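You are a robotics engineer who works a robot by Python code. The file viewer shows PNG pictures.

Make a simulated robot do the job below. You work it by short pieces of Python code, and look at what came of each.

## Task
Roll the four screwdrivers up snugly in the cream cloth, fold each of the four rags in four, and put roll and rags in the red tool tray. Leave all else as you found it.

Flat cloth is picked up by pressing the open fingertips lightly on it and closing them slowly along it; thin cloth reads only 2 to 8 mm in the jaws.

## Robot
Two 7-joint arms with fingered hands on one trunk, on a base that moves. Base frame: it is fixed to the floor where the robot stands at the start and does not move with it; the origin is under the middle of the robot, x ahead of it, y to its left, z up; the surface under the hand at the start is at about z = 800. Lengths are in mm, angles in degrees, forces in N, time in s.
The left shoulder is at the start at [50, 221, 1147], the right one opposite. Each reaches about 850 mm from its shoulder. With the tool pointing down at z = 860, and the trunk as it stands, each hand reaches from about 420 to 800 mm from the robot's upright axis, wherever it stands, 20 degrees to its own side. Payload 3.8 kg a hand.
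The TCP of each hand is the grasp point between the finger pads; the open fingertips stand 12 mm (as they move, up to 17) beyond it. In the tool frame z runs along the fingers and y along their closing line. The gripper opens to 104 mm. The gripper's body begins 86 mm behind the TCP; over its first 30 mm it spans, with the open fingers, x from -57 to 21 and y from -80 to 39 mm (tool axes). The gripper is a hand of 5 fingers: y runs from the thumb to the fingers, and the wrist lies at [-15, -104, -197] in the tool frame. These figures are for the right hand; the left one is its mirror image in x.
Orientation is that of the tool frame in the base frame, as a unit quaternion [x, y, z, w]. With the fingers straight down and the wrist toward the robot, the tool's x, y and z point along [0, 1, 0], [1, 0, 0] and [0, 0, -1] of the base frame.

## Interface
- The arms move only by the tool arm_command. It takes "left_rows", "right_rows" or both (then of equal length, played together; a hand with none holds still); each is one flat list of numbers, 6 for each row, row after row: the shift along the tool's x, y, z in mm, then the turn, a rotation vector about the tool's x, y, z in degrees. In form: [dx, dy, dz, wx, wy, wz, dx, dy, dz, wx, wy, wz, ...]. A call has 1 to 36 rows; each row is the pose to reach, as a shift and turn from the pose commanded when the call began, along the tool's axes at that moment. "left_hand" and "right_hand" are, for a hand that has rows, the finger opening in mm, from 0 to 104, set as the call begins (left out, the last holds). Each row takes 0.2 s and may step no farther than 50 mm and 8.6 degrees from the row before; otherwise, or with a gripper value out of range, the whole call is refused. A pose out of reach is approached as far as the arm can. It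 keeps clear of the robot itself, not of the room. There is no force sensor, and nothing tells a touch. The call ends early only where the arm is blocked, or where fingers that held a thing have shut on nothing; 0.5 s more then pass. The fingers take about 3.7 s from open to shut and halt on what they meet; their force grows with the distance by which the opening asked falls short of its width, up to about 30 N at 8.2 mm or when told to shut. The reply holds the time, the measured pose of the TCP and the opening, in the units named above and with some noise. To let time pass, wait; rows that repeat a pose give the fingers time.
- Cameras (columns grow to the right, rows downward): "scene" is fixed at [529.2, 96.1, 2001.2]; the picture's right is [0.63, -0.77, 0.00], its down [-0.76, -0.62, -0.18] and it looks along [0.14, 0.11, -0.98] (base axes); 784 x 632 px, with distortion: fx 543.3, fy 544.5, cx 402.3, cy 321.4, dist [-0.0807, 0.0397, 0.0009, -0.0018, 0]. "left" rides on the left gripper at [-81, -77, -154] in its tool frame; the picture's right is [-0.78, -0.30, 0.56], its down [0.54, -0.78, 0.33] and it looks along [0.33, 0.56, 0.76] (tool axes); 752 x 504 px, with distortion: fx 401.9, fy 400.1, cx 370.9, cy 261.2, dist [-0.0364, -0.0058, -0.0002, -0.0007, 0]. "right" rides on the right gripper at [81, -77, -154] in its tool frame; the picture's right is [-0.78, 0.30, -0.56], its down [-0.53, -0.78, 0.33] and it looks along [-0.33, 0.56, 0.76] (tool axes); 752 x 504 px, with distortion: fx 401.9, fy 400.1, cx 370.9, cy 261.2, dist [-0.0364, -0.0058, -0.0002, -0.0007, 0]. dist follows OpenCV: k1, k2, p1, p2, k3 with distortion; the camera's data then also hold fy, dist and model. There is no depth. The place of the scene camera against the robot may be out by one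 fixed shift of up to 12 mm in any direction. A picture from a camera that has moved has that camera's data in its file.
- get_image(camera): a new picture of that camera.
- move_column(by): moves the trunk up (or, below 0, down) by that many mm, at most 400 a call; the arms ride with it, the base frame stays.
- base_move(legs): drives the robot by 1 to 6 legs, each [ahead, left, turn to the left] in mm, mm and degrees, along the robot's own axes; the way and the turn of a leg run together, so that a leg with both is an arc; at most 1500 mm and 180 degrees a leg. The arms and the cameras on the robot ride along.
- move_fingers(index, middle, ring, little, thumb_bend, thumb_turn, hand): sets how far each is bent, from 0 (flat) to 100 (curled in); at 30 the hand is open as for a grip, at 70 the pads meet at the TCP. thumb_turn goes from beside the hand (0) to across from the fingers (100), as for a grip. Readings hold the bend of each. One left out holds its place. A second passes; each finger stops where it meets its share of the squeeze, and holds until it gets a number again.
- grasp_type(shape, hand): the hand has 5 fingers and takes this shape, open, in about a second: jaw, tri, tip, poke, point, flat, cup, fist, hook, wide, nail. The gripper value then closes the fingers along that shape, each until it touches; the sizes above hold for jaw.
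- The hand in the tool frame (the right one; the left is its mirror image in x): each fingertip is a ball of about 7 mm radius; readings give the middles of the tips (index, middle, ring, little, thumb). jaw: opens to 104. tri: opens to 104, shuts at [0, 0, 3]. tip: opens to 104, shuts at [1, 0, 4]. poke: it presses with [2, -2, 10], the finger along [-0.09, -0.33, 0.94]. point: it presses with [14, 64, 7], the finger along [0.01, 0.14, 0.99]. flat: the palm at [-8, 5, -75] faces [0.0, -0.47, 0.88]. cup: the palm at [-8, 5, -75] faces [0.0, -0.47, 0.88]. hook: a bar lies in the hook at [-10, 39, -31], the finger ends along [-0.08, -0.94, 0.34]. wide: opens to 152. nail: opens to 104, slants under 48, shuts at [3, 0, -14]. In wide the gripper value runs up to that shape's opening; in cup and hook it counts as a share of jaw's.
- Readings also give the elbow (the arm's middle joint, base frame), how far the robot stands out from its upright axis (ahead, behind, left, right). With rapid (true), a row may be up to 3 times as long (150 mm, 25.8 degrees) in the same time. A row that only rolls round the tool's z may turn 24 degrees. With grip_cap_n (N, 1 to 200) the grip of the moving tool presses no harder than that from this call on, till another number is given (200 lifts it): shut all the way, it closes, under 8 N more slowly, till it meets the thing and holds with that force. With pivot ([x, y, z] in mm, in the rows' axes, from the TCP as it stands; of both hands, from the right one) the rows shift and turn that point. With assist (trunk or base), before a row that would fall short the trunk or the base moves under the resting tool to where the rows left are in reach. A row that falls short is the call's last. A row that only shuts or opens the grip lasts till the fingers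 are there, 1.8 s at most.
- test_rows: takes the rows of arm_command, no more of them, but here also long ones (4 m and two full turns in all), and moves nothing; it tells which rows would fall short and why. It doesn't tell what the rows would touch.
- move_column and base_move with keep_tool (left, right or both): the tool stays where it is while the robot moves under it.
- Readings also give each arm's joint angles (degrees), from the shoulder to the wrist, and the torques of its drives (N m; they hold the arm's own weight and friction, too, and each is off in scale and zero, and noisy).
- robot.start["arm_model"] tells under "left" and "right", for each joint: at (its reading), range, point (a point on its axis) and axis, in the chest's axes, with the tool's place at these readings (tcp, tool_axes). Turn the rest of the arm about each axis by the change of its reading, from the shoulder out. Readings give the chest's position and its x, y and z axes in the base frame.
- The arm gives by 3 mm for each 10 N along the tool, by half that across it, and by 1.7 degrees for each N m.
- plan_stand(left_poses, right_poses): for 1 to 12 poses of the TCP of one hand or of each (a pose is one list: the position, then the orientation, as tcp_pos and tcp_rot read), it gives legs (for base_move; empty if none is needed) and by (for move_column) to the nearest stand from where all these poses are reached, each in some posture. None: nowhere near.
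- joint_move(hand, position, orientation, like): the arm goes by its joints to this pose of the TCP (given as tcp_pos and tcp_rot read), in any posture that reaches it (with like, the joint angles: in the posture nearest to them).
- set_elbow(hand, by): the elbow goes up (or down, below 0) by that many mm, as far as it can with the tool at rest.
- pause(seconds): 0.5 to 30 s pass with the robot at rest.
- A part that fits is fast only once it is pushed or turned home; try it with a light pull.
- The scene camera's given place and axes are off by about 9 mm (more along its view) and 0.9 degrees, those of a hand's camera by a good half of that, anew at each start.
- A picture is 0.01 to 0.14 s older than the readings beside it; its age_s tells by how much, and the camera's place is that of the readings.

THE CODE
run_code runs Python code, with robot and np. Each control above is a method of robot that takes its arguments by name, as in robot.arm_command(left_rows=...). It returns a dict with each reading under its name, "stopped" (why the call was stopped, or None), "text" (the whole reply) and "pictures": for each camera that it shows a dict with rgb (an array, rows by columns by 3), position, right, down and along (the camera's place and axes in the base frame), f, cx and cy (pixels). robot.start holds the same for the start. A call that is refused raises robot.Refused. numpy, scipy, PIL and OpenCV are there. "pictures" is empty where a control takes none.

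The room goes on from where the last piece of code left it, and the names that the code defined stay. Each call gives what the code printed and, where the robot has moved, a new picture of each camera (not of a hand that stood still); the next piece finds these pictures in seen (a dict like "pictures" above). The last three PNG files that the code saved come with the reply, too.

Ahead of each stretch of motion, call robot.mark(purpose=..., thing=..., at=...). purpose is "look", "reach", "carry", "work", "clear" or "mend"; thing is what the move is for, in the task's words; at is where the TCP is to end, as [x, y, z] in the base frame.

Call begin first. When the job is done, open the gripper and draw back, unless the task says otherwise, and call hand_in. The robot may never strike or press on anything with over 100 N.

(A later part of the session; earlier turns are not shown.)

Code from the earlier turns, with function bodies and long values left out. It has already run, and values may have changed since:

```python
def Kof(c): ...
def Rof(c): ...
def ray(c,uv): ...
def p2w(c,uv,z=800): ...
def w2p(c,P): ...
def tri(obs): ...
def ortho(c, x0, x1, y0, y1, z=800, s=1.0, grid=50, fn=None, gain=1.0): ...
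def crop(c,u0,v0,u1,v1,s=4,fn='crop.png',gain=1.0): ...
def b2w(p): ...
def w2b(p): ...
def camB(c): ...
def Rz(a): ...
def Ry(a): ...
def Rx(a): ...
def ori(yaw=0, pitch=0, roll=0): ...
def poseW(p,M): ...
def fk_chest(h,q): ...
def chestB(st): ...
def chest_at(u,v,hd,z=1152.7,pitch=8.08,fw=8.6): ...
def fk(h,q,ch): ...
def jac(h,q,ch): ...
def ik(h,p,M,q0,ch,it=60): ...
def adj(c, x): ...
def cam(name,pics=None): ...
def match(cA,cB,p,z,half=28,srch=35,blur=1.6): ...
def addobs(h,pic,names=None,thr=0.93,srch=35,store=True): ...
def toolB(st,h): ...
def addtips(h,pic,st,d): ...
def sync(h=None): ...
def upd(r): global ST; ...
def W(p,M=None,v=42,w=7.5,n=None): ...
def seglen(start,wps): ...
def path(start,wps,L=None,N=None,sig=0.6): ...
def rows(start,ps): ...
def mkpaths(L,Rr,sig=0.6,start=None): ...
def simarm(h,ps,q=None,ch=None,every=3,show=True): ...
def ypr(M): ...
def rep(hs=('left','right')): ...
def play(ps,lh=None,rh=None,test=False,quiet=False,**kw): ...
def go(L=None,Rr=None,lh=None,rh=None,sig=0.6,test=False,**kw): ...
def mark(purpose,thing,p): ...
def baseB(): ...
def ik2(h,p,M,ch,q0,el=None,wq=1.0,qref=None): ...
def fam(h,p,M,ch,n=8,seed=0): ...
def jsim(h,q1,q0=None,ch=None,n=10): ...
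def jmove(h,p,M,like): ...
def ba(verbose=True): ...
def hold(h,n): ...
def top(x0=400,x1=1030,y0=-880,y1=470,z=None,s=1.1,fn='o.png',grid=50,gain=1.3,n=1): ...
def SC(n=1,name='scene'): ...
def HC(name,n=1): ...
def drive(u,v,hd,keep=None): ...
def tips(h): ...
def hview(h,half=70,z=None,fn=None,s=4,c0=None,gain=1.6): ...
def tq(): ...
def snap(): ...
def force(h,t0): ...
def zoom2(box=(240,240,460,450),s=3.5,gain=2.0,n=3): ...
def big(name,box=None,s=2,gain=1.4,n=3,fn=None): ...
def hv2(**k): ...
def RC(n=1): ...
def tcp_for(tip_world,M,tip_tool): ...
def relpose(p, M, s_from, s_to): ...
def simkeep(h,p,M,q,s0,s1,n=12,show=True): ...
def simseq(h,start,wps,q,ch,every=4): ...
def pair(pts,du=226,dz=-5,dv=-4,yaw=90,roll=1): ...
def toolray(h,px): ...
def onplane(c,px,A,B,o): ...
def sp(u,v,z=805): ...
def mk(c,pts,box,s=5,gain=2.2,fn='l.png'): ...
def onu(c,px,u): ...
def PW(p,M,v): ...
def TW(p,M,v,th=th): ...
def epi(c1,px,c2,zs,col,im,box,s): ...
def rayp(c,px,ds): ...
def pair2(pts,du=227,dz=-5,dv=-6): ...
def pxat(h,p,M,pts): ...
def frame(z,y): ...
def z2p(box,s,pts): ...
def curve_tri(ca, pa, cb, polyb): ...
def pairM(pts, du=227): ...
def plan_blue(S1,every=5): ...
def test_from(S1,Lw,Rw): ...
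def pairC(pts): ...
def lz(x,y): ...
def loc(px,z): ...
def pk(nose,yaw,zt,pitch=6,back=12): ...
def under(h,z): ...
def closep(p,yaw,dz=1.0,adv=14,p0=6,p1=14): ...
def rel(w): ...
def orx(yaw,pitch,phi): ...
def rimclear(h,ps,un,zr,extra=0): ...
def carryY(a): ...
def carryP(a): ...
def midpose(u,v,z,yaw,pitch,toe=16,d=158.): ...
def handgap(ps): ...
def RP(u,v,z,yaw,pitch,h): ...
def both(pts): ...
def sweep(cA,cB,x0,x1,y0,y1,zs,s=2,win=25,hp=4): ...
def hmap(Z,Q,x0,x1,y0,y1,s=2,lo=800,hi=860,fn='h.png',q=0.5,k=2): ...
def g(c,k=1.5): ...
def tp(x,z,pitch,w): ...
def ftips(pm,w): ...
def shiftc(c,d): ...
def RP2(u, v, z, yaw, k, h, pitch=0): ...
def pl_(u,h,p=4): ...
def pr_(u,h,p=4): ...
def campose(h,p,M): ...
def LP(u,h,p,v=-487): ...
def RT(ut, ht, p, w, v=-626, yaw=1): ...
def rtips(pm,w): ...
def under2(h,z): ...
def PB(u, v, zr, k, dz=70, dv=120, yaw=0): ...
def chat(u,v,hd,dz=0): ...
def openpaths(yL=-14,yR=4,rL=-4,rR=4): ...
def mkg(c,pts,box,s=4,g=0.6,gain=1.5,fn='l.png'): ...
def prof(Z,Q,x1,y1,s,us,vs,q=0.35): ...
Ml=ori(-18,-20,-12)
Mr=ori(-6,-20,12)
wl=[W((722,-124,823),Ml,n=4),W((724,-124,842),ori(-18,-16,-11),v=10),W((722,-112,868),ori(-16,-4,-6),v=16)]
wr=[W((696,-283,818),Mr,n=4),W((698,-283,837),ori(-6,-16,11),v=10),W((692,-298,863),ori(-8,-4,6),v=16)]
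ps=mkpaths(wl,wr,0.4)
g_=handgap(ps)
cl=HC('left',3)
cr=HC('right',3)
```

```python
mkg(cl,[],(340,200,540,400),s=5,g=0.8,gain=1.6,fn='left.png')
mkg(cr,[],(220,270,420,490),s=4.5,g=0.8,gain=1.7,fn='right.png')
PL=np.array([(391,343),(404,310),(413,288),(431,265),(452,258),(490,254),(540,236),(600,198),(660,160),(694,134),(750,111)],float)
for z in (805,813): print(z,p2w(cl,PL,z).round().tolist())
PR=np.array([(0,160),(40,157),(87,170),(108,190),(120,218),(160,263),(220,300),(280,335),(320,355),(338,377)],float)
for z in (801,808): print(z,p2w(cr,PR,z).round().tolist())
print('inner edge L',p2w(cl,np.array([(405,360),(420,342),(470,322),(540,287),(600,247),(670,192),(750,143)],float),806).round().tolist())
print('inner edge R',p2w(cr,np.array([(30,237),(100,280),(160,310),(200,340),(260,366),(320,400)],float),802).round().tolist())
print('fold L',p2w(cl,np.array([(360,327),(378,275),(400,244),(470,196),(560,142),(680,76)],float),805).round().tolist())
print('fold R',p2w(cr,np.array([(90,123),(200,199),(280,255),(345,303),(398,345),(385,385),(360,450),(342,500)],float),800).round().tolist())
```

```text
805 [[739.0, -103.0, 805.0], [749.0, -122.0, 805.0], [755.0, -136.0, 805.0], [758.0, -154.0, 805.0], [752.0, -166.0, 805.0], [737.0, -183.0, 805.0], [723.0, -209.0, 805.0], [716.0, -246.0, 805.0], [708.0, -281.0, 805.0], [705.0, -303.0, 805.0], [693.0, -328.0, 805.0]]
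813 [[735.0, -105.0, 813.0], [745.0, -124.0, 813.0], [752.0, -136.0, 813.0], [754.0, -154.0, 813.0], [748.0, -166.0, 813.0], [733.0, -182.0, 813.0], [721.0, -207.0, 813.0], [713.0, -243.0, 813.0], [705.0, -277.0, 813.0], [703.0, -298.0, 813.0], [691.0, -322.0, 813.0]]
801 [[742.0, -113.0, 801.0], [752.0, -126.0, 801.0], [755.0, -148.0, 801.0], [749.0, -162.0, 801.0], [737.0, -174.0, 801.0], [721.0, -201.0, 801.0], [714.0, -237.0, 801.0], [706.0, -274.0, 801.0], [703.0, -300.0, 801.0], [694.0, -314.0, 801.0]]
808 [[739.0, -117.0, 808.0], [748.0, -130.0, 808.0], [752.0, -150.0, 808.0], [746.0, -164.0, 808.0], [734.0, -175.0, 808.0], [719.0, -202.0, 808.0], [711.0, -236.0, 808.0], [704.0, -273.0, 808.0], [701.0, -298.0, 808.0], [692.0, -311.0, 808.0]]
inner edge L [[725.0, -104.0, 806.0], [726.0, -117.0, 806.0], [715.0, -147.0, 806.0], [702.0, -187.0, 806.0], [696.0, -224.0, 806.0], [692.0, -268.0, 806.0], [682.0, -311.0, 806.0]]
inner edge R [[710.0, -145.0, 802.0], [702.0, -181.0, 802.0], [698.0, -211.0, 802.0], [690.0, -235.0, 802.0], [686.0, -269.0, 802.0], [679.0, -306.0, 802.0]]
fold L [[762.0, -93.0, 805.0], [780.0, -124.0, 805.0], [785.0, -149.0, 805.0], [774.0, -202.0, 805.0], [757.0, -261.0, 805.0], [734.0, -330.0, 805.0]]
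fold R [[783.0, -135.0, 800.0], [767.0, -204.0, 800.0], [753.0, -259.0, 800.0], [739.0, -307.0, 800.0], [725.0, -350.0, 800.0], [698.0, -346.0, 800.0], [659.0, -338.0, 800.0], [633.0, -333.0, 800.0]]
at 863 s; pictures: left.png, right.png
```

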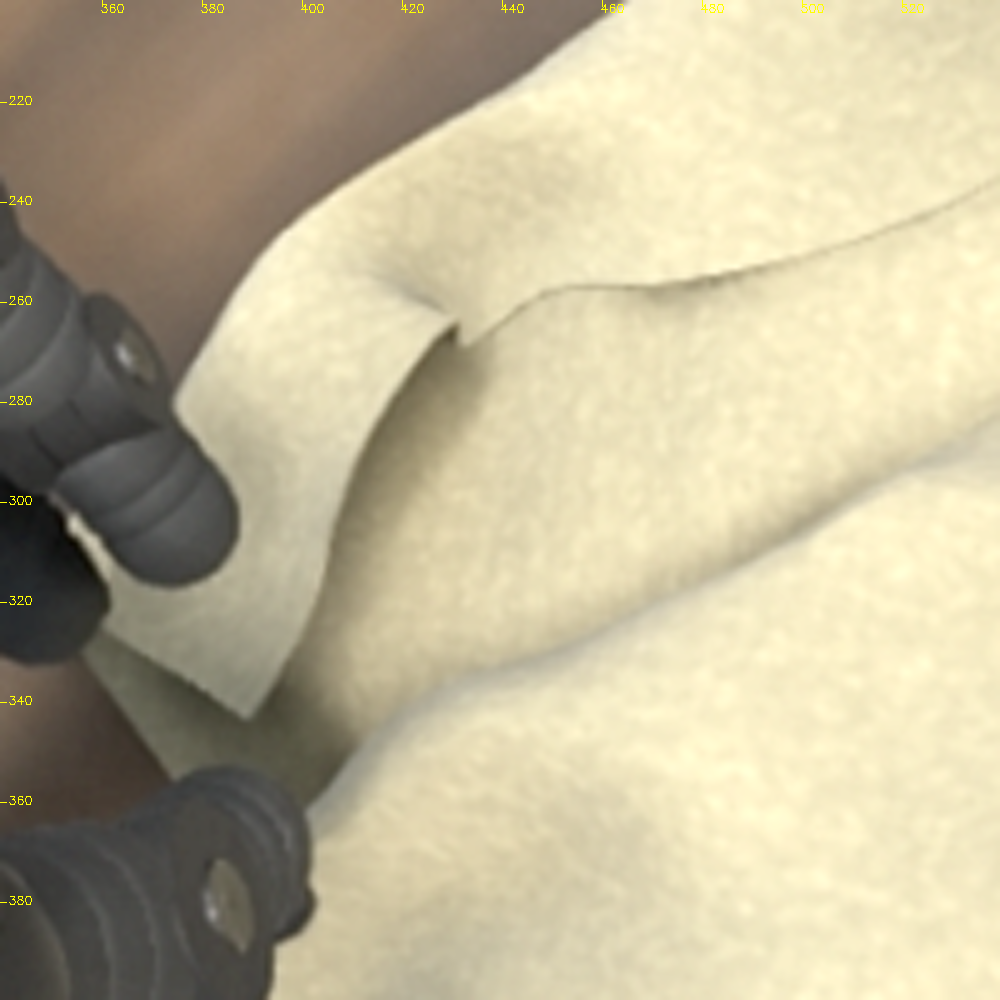

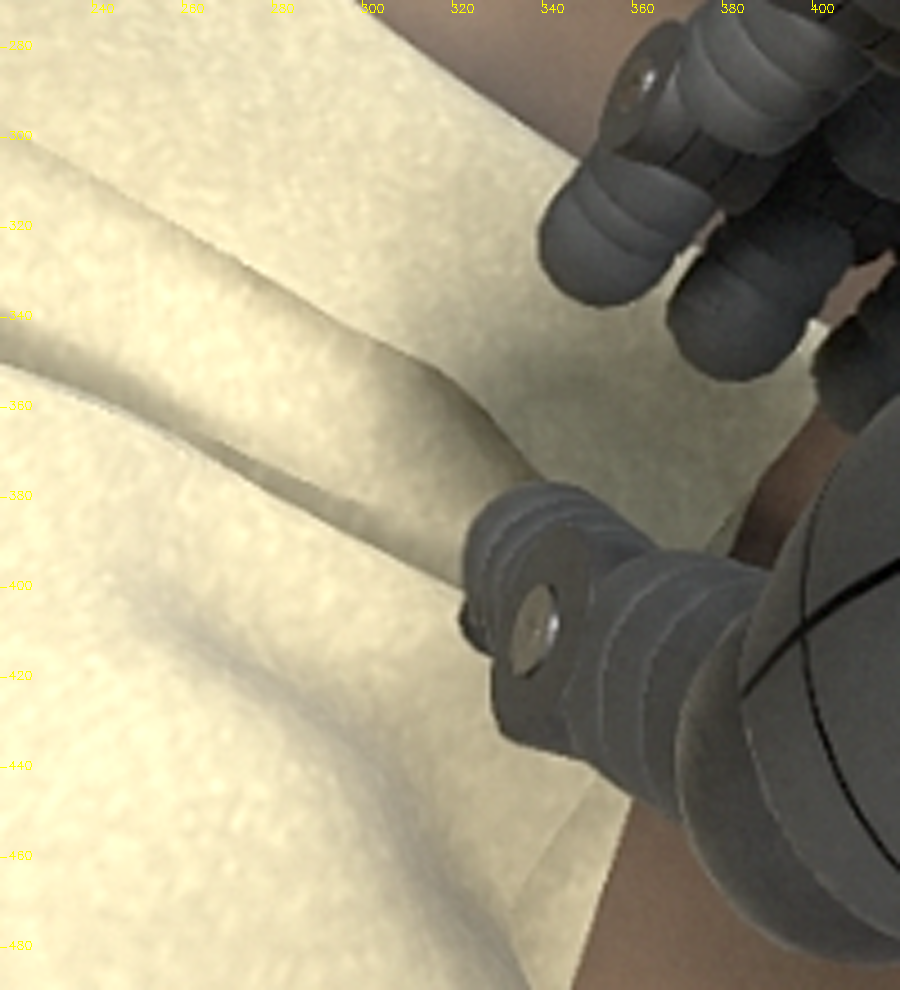

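```python
crs=shiftc(cr,(2,-2,5))
print(tri([(cl,(431,263.5)),(crs,(87,170))]))
print(tri([(cl,(452,258)),(crs,(108,190))]))
print(tri([(cl,(694,134)),(crs,(315,351))]))
print(tri([(cl,(620,344)),(crs,(48,382))]))
print(curve_tri(crs,np.array([(0,160),(20,157),(40,157),(65,162)],float),cl,np.array([(391,343),(400,328),(405,310),(408,298),(413,288),(422,273),(431,263.5)],float)).round(1))
mkg(cl,[],(600,40,752,200),s=6,g=0.8,gain=1.6,fn='left.png')
mkg(cr,[],(0,100,160,260),s=6,g=0.8,gain=1.6,fn='right.png')
```

```text
(array([ 751.2, -154.5,  819.3]), [array([0.6, 0.6]), array([ 0.4, -0.9])])
(array([ 748. , -165.6,  812.9]), [array([0.1, 0.1]), array([ 0. , -0.1])])
(array([ 702.4, -294.9,  817.2]), [array([-1.2, -0.8]), array([-0.4,  1.2])])
(array([ 654.1, -188.6,  827. ]), [array([1.6, 1.2]), array([ 0.9, -2. ])])
[[ 741.5 -117.5  810.8]
 [ 744.2 -126.7  817.2]
 [ 747.8 -134.   818.3]
 [ 753.5 -141.6  812.1]]
at 863 s; pictures: left.png, right.png
```

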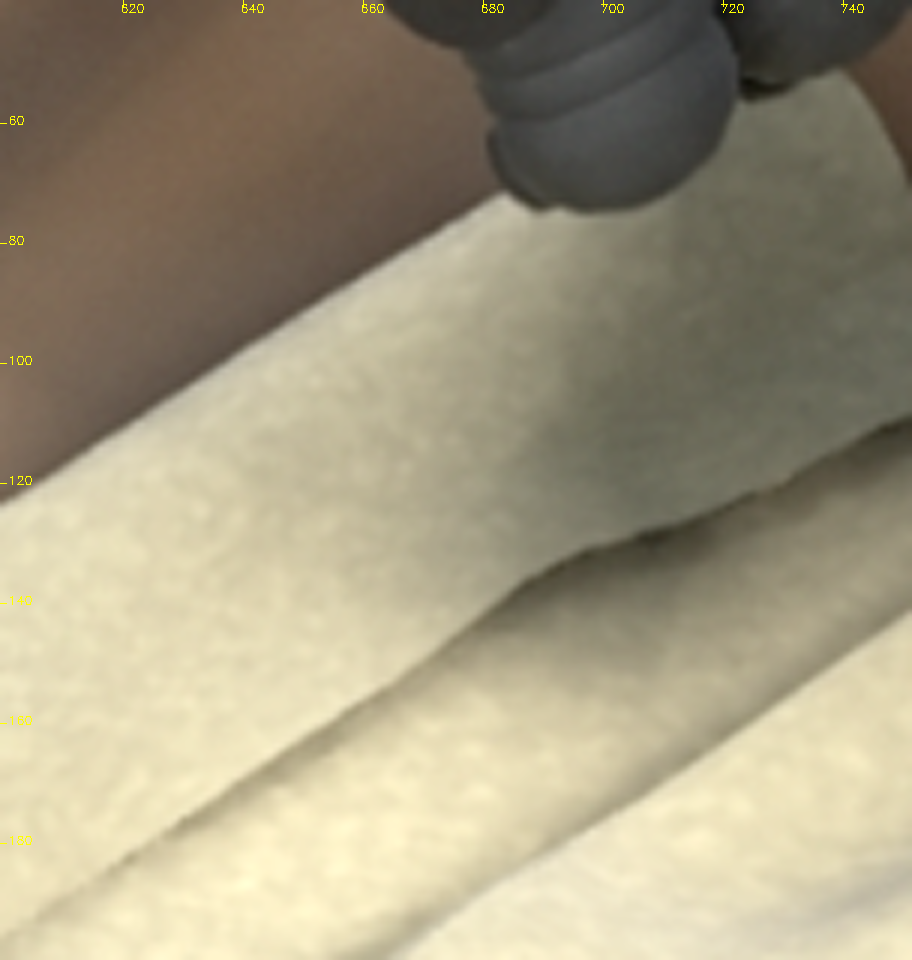

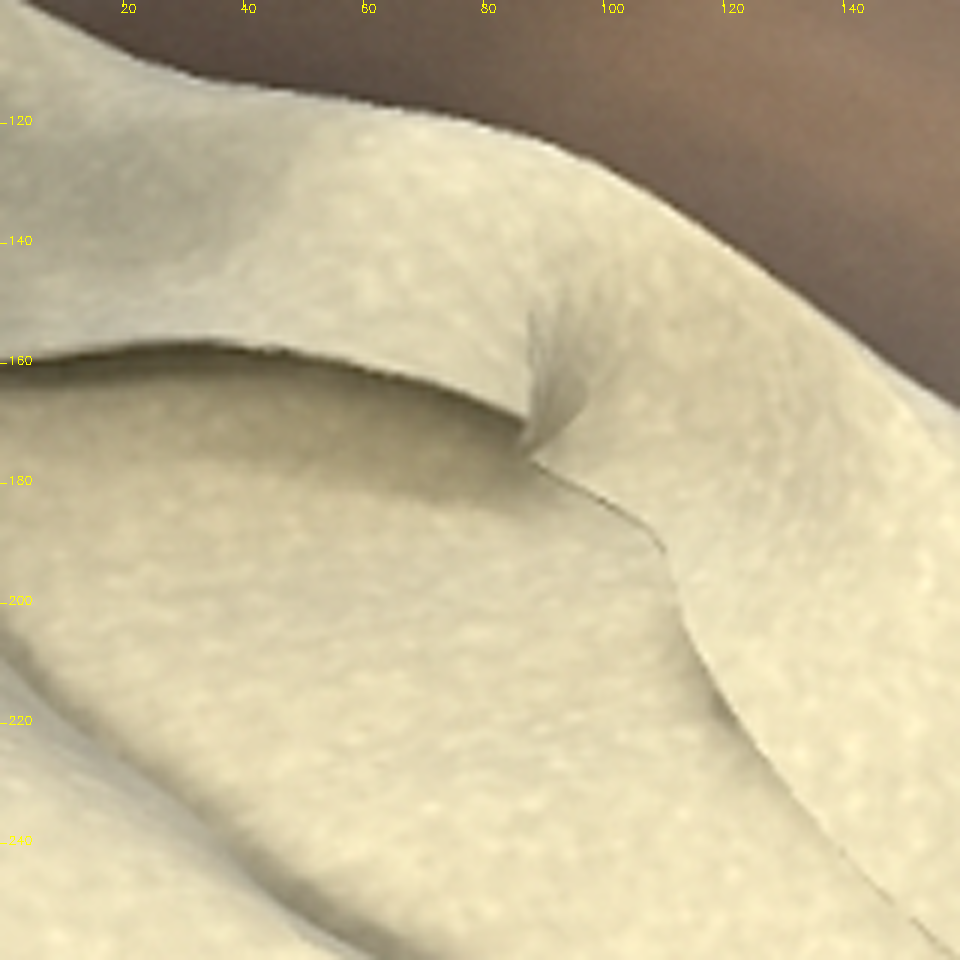

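```python
th=(0,-30,3.3)
def TW(p,M,**k): return W(tcp_for(p,M,th),M,**k)
wl=[TW((729,-126,832),ori(-12,6,-4),v=16),TW((731,-127,812),ori(-10,8,-3),v=9),TW((757,-130,812),ori(-10,14,-3),v=8)]
wr=[TW((688,-292,829),ori(-9,1,4),v=16),TW((689,-293,807),ori(-9,3,3),v=9),TW((713,-297,807),ori(-9,13,3),v=8)]
ps=mkpaths(wl,wr,0.4); g_=handgap(ps); print(g_)
go(wl,wr,test=True,sig=0.4)
```

```text
[ 20.   9.  -2. -11. -15. -19. -19. -18. -16. -15.]
left 0 [ 727.7 -115.2  863.3] q [ 72.  38. -83.  83.  52. -52.  48.] err 0.0 0.0 elb [ 427.  184. 1121.] wr [ 644.  -57. 1062.]
left 3 [ 757.3 -131.5  836.8] q [ 69.  33. -84.  78.  36. -46.  60.] err 0.0 0.0 elb [ 429.  160. 1101.] wr [ 641.  -78. 1021.]
left 6 [ 765.9 -132.6  820.2] q [ 66.  31. -84.  76.  27. -45.  66.] err 0.0 0.0 elb [ 427.  152. 1089.] wr [637. -84. 997.]
left 9 [ 784.9 -134.7  822.5] q [ 65.  29. -84.  72.  21. -41.  70.] err 0.1 0.0 elb [ 427.  145. 1084.] wr [643. -84. 988.]
right 0 [ 696.  -297.8  858.2] q [ 43.  16. -41.  83.  19. -74.  41.] err 0.1 0.0 elb [ 310. -468. 1002.] wr [ 599. -319. 1059.]
right 3 [ 717.1 -297.   831. ] q [ 43.  14. -43.  77.  13. -67.  43.] err 0.0 0.0 elb [ 312. -456. 1000.] wr [ 606. -308. 1025.]
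right 6 [ 723.9 -298.8  813.1] q [ 41.  14. -45.  76.   8. -61.  46.] err 0.0 0.0 elb [ 306. -455.  994.] wr [ 599. -305.  999.]
right 9 [ 741.1 -301.6  817. ] q [ 40.  14. -45.  75.   0. -55.  50.] err 0.1 0.0 elb [ 301. -455.  990.] wr [ 593. -304.  985.]
10 rows: every row is in reach
left fingertips at the last pose, as now bent (base frame): [[785.0, 211.0, 822.0], [781.0, 227.0, 821.0], [777.0, 244.0, 825.0], [772.0, 259.0, 836.0], [753.0, 208.0, 815.0]]
right fingertips at the last pose, as now bent (base frame): [[813.0, 53.0, 817.0], [818.0, 37.0, 816.0], [823.0, 21.0, 818.0], [825.0, 5.0, 830.0], [783.0, 39.0, 810.0]]
at 863 s; pictures: scene
```

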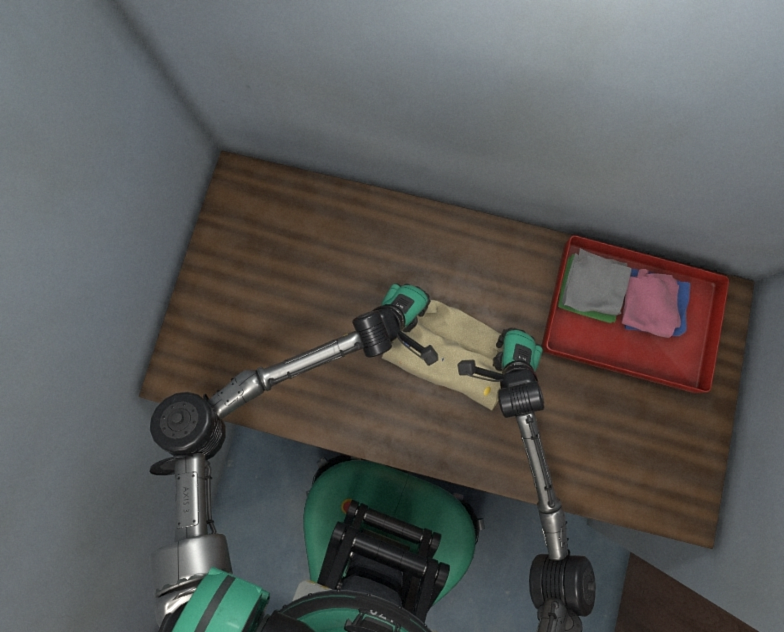

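```python
wl=[TW((729,-125,832),ori(-17,6,-8),v=16),TW((731,-126,812),ori(-17,8,-8),v=9),TW((757,-129,812),ori(-17,14,-8),v=8)]
wr=[TW((688,-293,829),ori(-4,1,6),v=16),TW((689,-294,807),ori(-3,3,6),v=9),TW((713,-297,807),ori(-3,13,6),v=8)]
ps=mkpaths(wl,wr,0.4); g_=handgap(ps); print(g_)
assert g_.min()>12
mark('reach','cream cloth',wl[-1]['p'])
go(wl,wr,lh=46,rh=46,sig=0.4)
print(tips('left').round(1),tips('right').round(1))
cl=HC('left',3); cr=HC('right',3)
mkg(cl,[],(260,200,560,480),s=3.5,g=0.8,gain=1.6,fn='left.png')
mkg(cr,[],(180,200,480,480),s=3.5,g=0.8,gain=1.7,fn='right.png')
```

```text
[25. 24. 23. 22. 23. 24. 26. 28. 30. 32.]
left p [ 784.9 -136.8  821.5] dev [ 0.6  0.  -0.9] ypr [-16.8  13.8  -7.9] w 45.2 elb [ 420.  156. 1080.] q [ 63.  32. -80.  70.  32. -30.  55.]
right p [ 741.3 -298.2  816.7] dev [-0.2  0.6 -0.2] ypr [-3.  12.9  6. ] w 45.0 elb [ 294. -462.  987.] q [ 39.  16. -42.  76.   8. -49.  40.]
t 865.4 base [ 117.3 -157.3] -7.0 chest [ 111.3 -156.9 1214.9] stopped None
[[ 811.7 -152.   826. ]
 [ 816.7 -135.2  823.1]
 [ 821.  -118.3  825. ]
 [ 826.9 -103.4  835. ]
 [ 756.6 -128.9  811. ]] [[ 771.5 -293.3  820.3]
 [ 771.2 -310.4  818.4]
 [ 771.  -327.7  820. ]
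 [ 769.5 -343.6  831.6]
 [ 711.6 -296.3  806.7]]
at 865 s; pictures: scene, right, left, left.png, right.png
```

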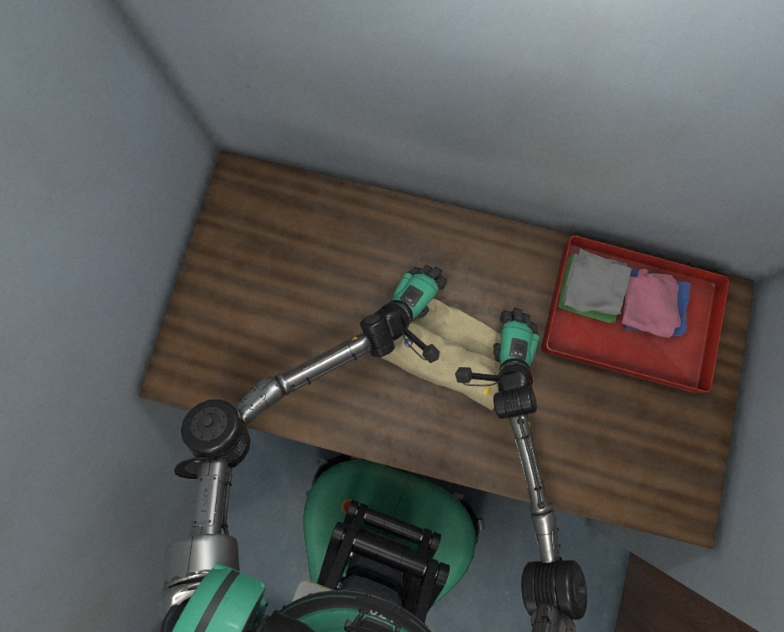

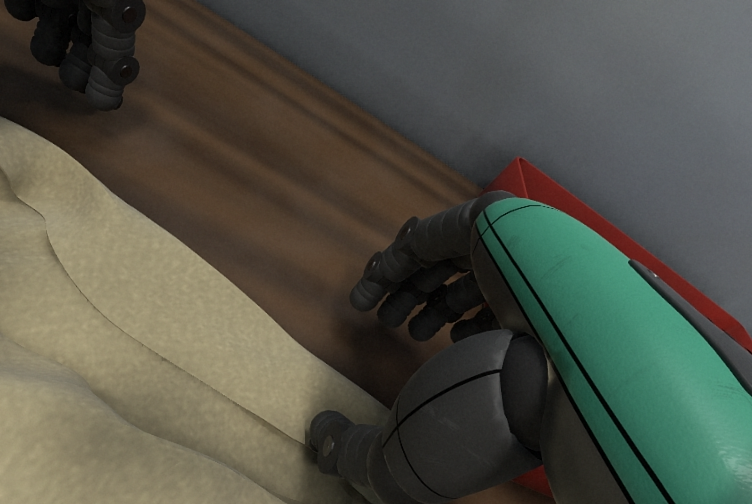

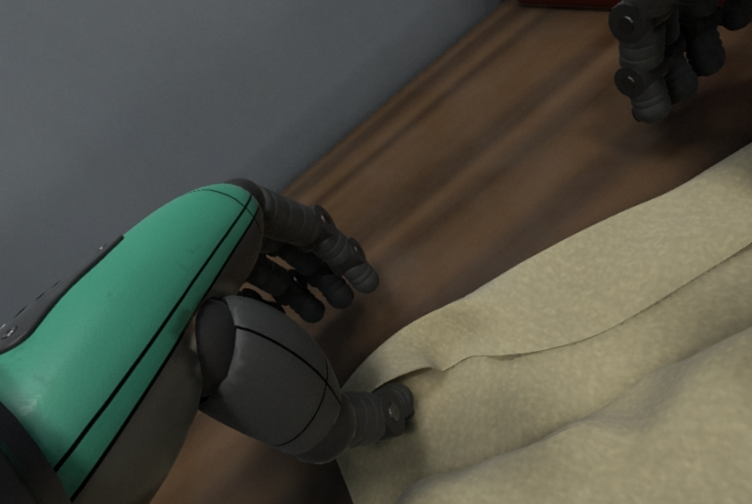

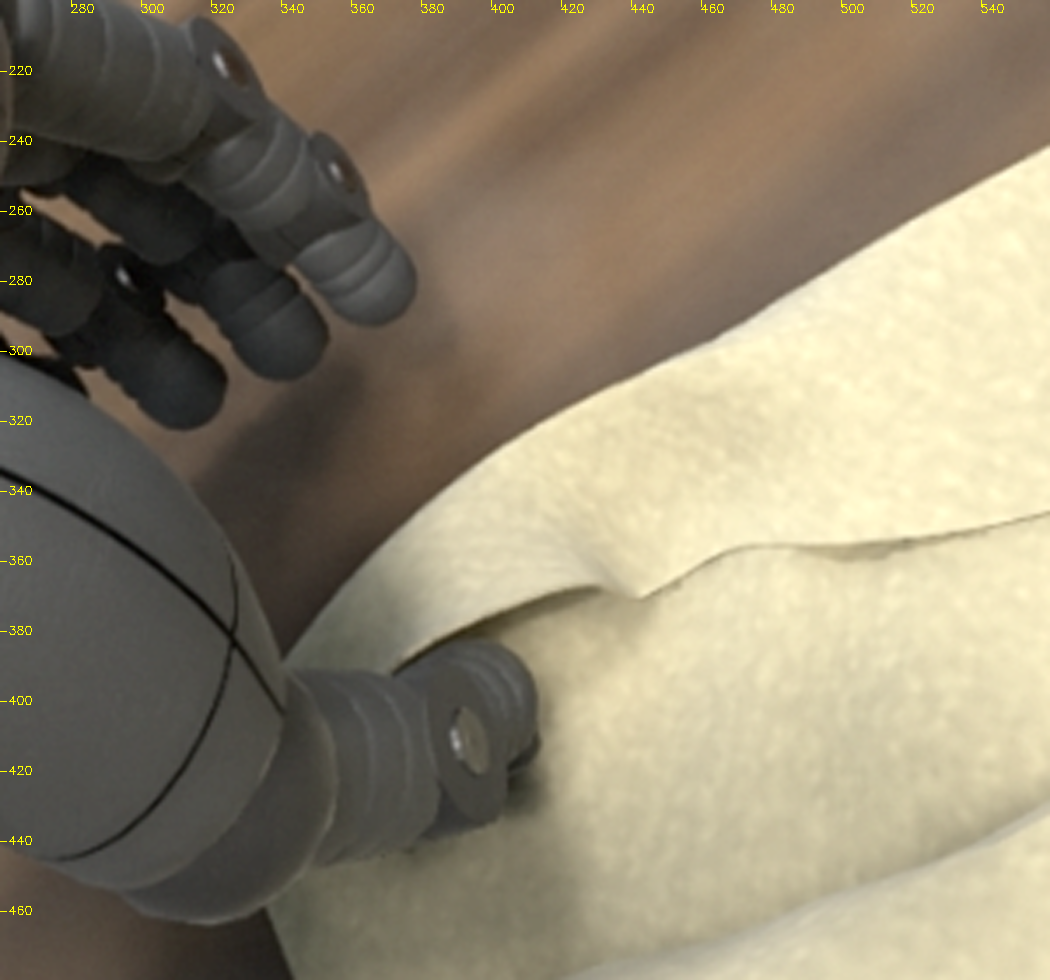

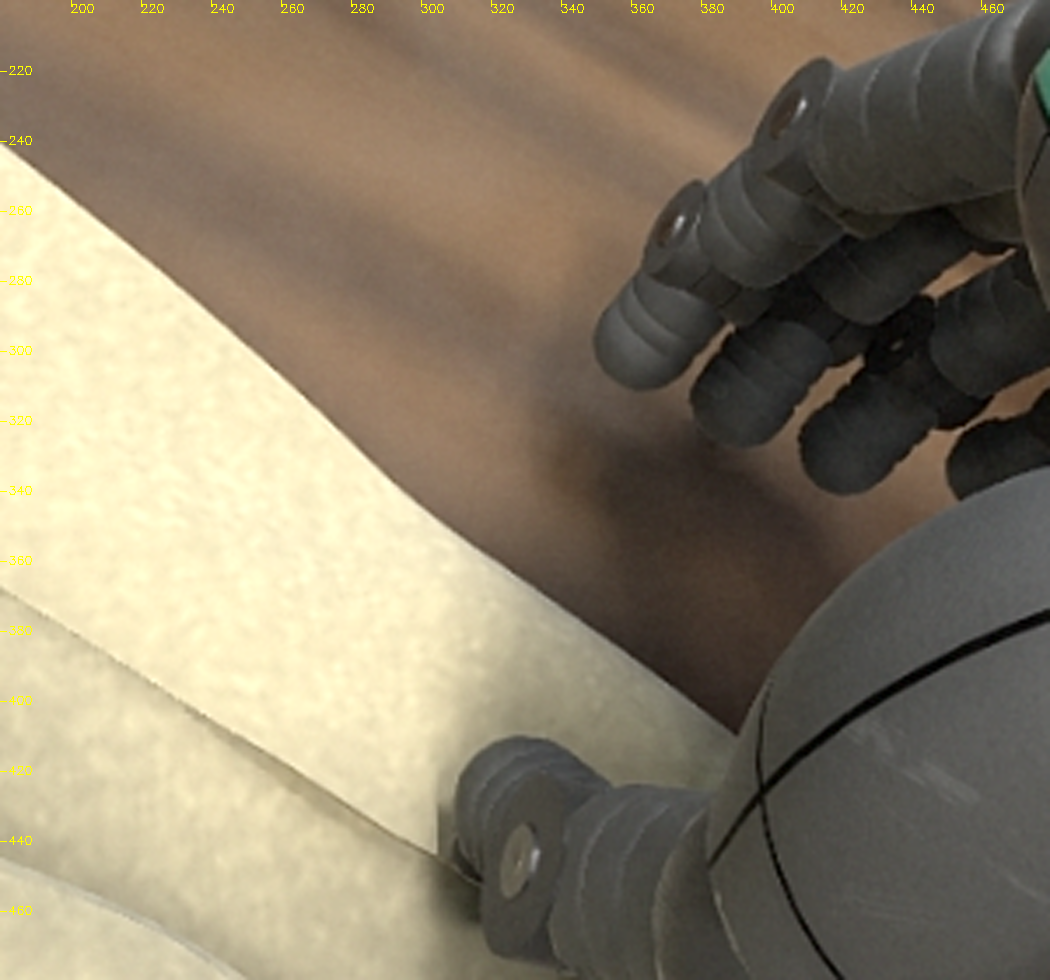

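```python
P=[(756.6,-128.9,811)]+[(764+du,-130,z) for du,z in ((0,806),(0,811),(-2,816),(-5,821))]
print(w2p(cl,np.array(P,float)).round(1))
mkg(cl,P,(330,300,480,450),s=7,g=0.8,gain=1.6,fn='left.png')
E=np.array([(375,389),(385,381),(400,374),(415,369),(430,367),(442,370),(470,356)],float)
for z in (806,812,818): print(z,p2w(cl,E,z).round().tolist())
F_=np.array([(342,390),(360,364),(390,335),(420,317),(465,296)],float)
print(p2w(cl,F_,807).round().tolist())
mkg(cr,[],(0,80,150,260),s=5,g=0.8,gain=1.7,fn='right.png')
```

```text
[[397.7 400.1]
 [396.8 389.9]
 [391.6 385.9]
 [388.3 385. ]
 [385.8 385.8]]
806 [[772.0, -122.0, 806.0], [772.0, -128.0, 806.0], [769.0, -135.0, 806.0], [766.0, -142.0, 806.0], [762.0, -148.0, 806.0], [757.0, -151.0, 806.0], [753.0, -164.0, 806.0]]
812 [[768.0, -123.0, 812.0], [767.0, -129.0, 812.0], [765.0, -136.0, 812.0], [762.0, -143.0, 812.0], [758.0, -148.0, 812.0], [753.0, -152.0, 812.0], [750.0, -164.0, 812.0]]
818 [[763.0, -125.0, 818.0], [763.0, -130.0, 818.0], [761.0, -137.0, 818.0], [758.0, -144.0, 818.0], [754.0, -149.0, 818.0], [749.0, -152.0, 818.0], [746.0, -164.0, 818.0]]
[[783.0, -108.0, 807.0], [788.0, -122.0, 807.0], [790.0, -142.0, 807.0], [786.0, -159.0, 807.0], [778.0, -182.0, 807.0]]
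at 865 s; pictures: left.png, right.png
```

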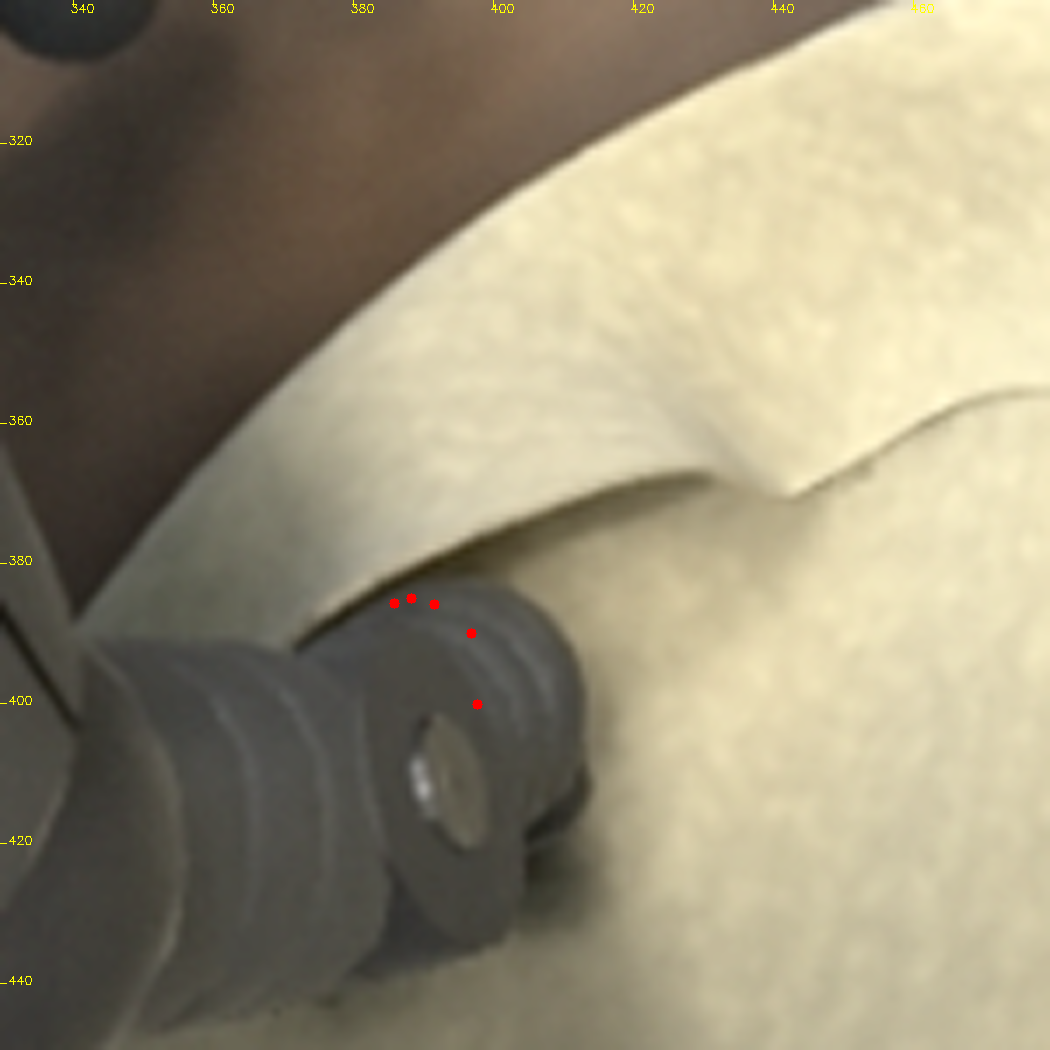

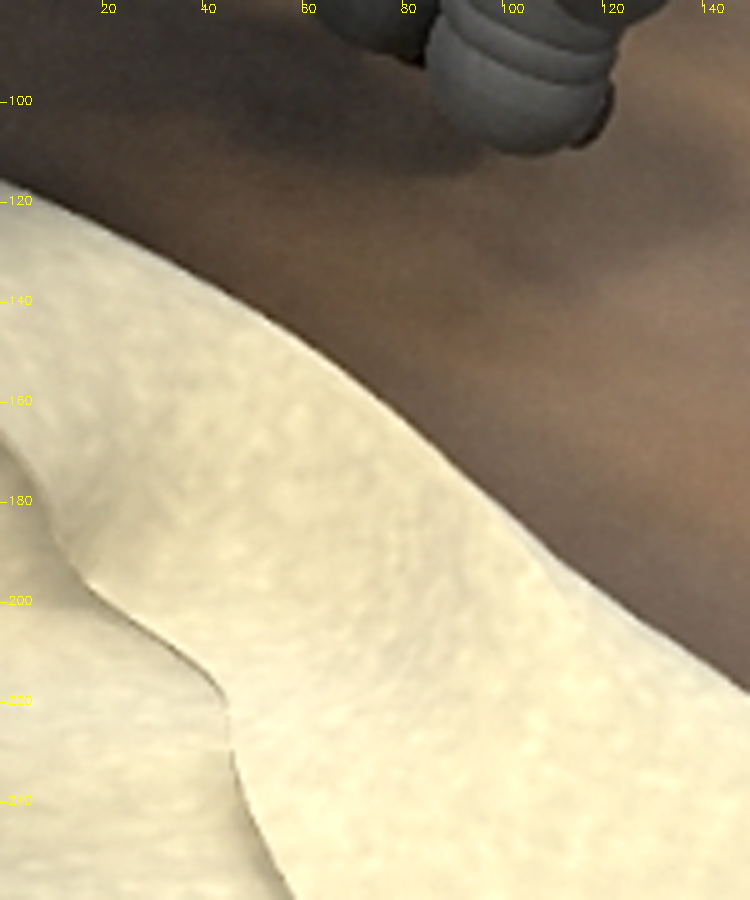

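```python
M=ori(-17,4,-6)
p1=tcp_for((757.5,-129,811.3),M,(0,-26,3.3))
p2=np.array([769,-132,815.2])
wl=[W(p1,M,n=2),W(p2,M,n=6),W(p2,M,n=1)]
ps=mkpaths(wl,None,0.3); g_=handgap(ps); print(g_,p1)
assert g_.min()>8
mark('work','cream cloth',p2)
go(wl,None,lh=0,sig=0.3,grip_cap_n=25)
print(tips('left').round(1))
cl=HC('left',3); cr=HC('right',3)
mkg(cl,[],(260,200,560,480),s=3.5,g=0.8,gain=1.6,fn='left.png')
mkg(cr,[],(0,40,200,260),s=4.5,g=0.8,gain=1.7,fn='right.png')
```

```text
[31. 32. 32. 31. 30. 30. 29. 29. 29.] [ 782.2 -136.2  816.4]
left p [ 769.8 -131.6  814.2] dev [ 0.8  0.4 -1. ] ypr [-17.2   4.2  -6.2] w 0.0 elb [ 432.  148. 1097.] q [ 69.  30. -85.  68.  47. -38.  46.]
t 867.6 base [ 117.3 -157.3] -7.0 chest [ 111.4 -156.9 1214.7] stopped None
[[ 772.2 -139.1  810.8]
 [ 776.6 -122.8  809.5]
 [ 777.  -104.4  812. ]
 [ 783.9  -91.2  821.4]
 [ 763.1 -128.7  809.9]]
at 868 s; pictures: scene, left, left.png, right.png
```

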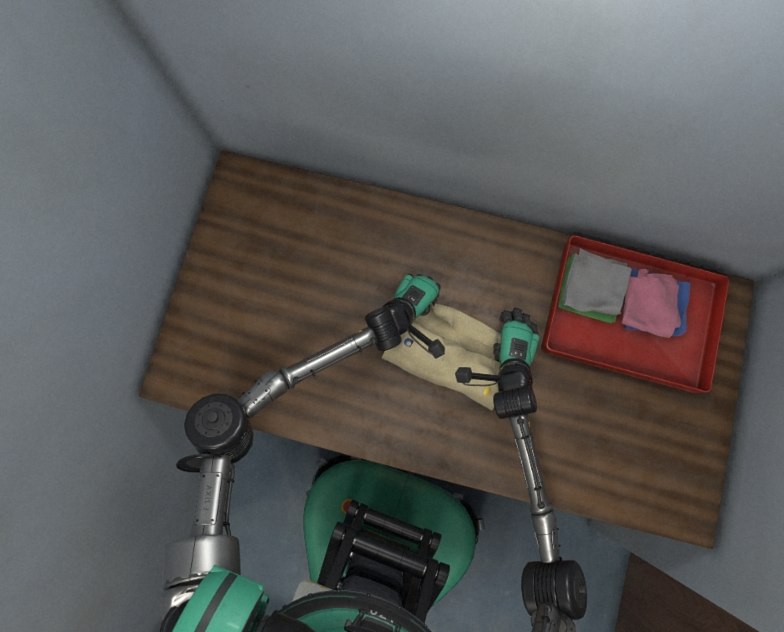

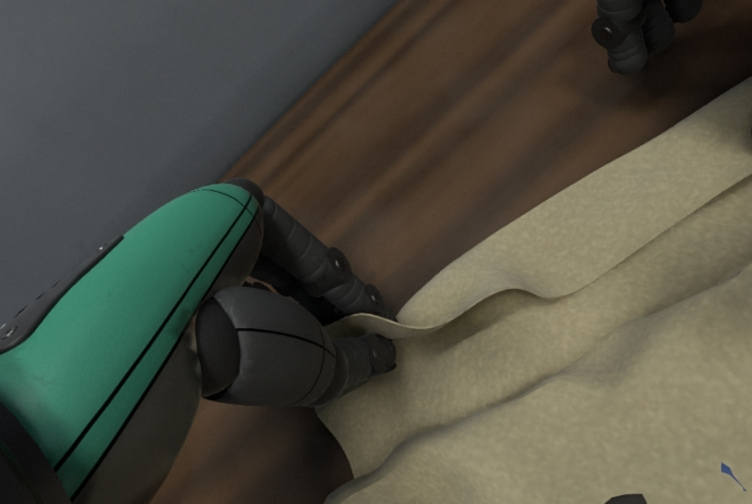

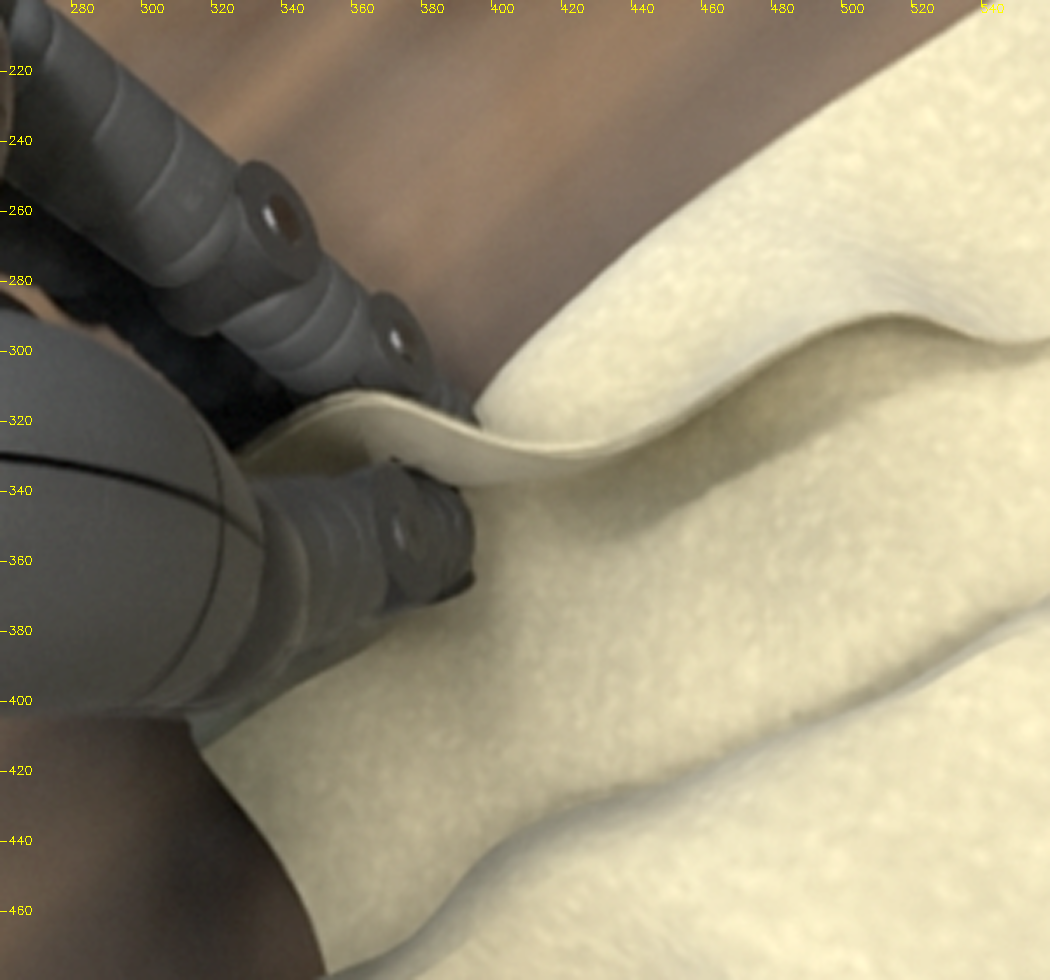

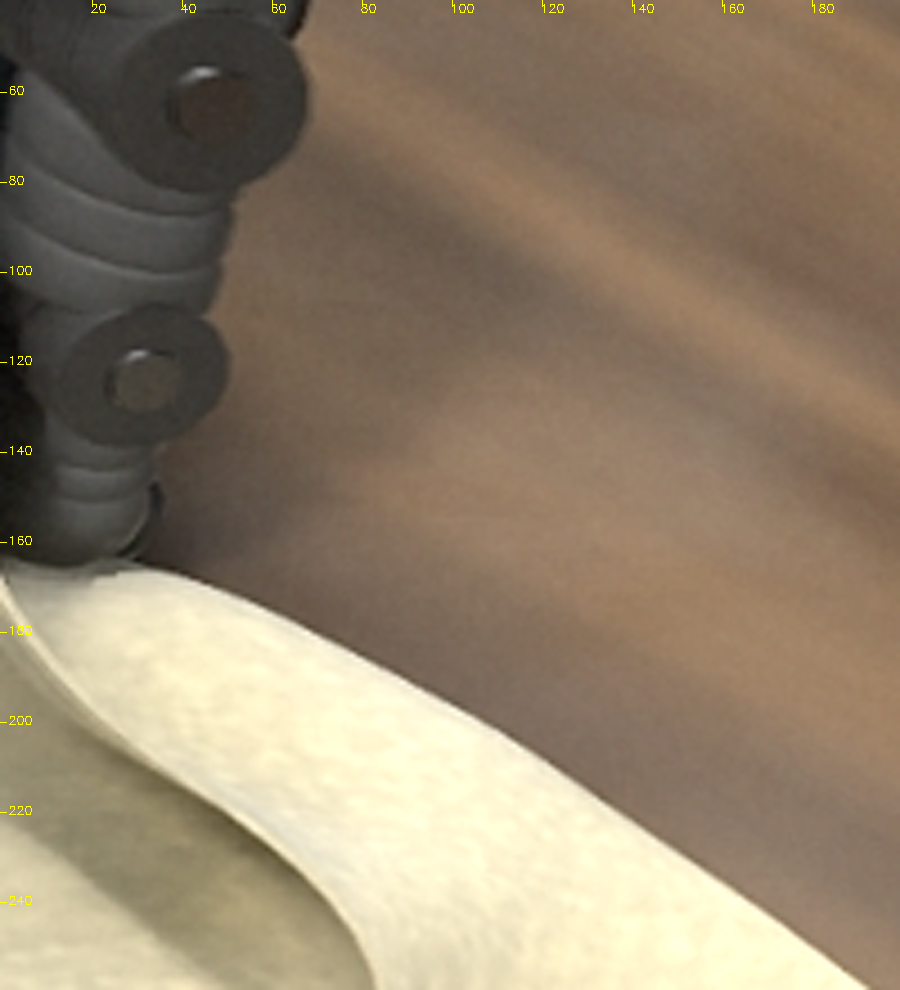

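```python
wl=[W((762,-131,835),ori(-17,4,-7),v=12),W((742,-127,866),ori(-18,2,-8),v=16),W((722,-123,882),ori(-18,0,-8),v=16)]
wr=[W((740,-299,836),ori(-3,9,6),v=12),W((724,-296,850),ori(-3,5,7),v=16),W((712,-292,855),ori(-3,2,7),v=16)]
ps=mkpaths(wl,wr,0.5); g_=handgap(ps); print(g_)
assert g_.min()>8
mark('work','cream cloth',wl[-1]['p'])
go(wl,wr,sig=0.5)
cl=HC('left',3); cr=HC('right',3)
mkg(cl,[],(0,0,752,504),s=1.5,g=0.8,gain=1.3,fn='left.png')
mkg(cr,[],(0,0,752,504),s=1.5,g=0.8,gain=1.3,fn='right.png')
top(420,860,-460,20,z=815,s=2.2,fn='o.png',n=3)
```

```text
[27. 26. 28. 31. 34. 35. 35.]
left p [ 722.5 -122.9  881.2] dev [ 0.5  0.1 -0.8] ypr [-17.9  -0.1  -8.2] w 0.0 elb [ 423.  195. 1128.] q [ 73.  40. -84.  87.  54. -49.  48.]
right p [ 712.1 -291.7  855.1] dev [0.1 0.3 0.1] ypr [-2.9  2.1  7.1] w 45.0 elb [ 307. -473. 1001.] q [ 42.  17. -42.  82.  20. -65.  37.]
t 869.7 base [ 117.3 -157.3] -7.0 chest [ 111.3 -156.9 1214.8] stopped None
at 870 s; pictures: scene, right, left, left.png, right.png, o.png
```

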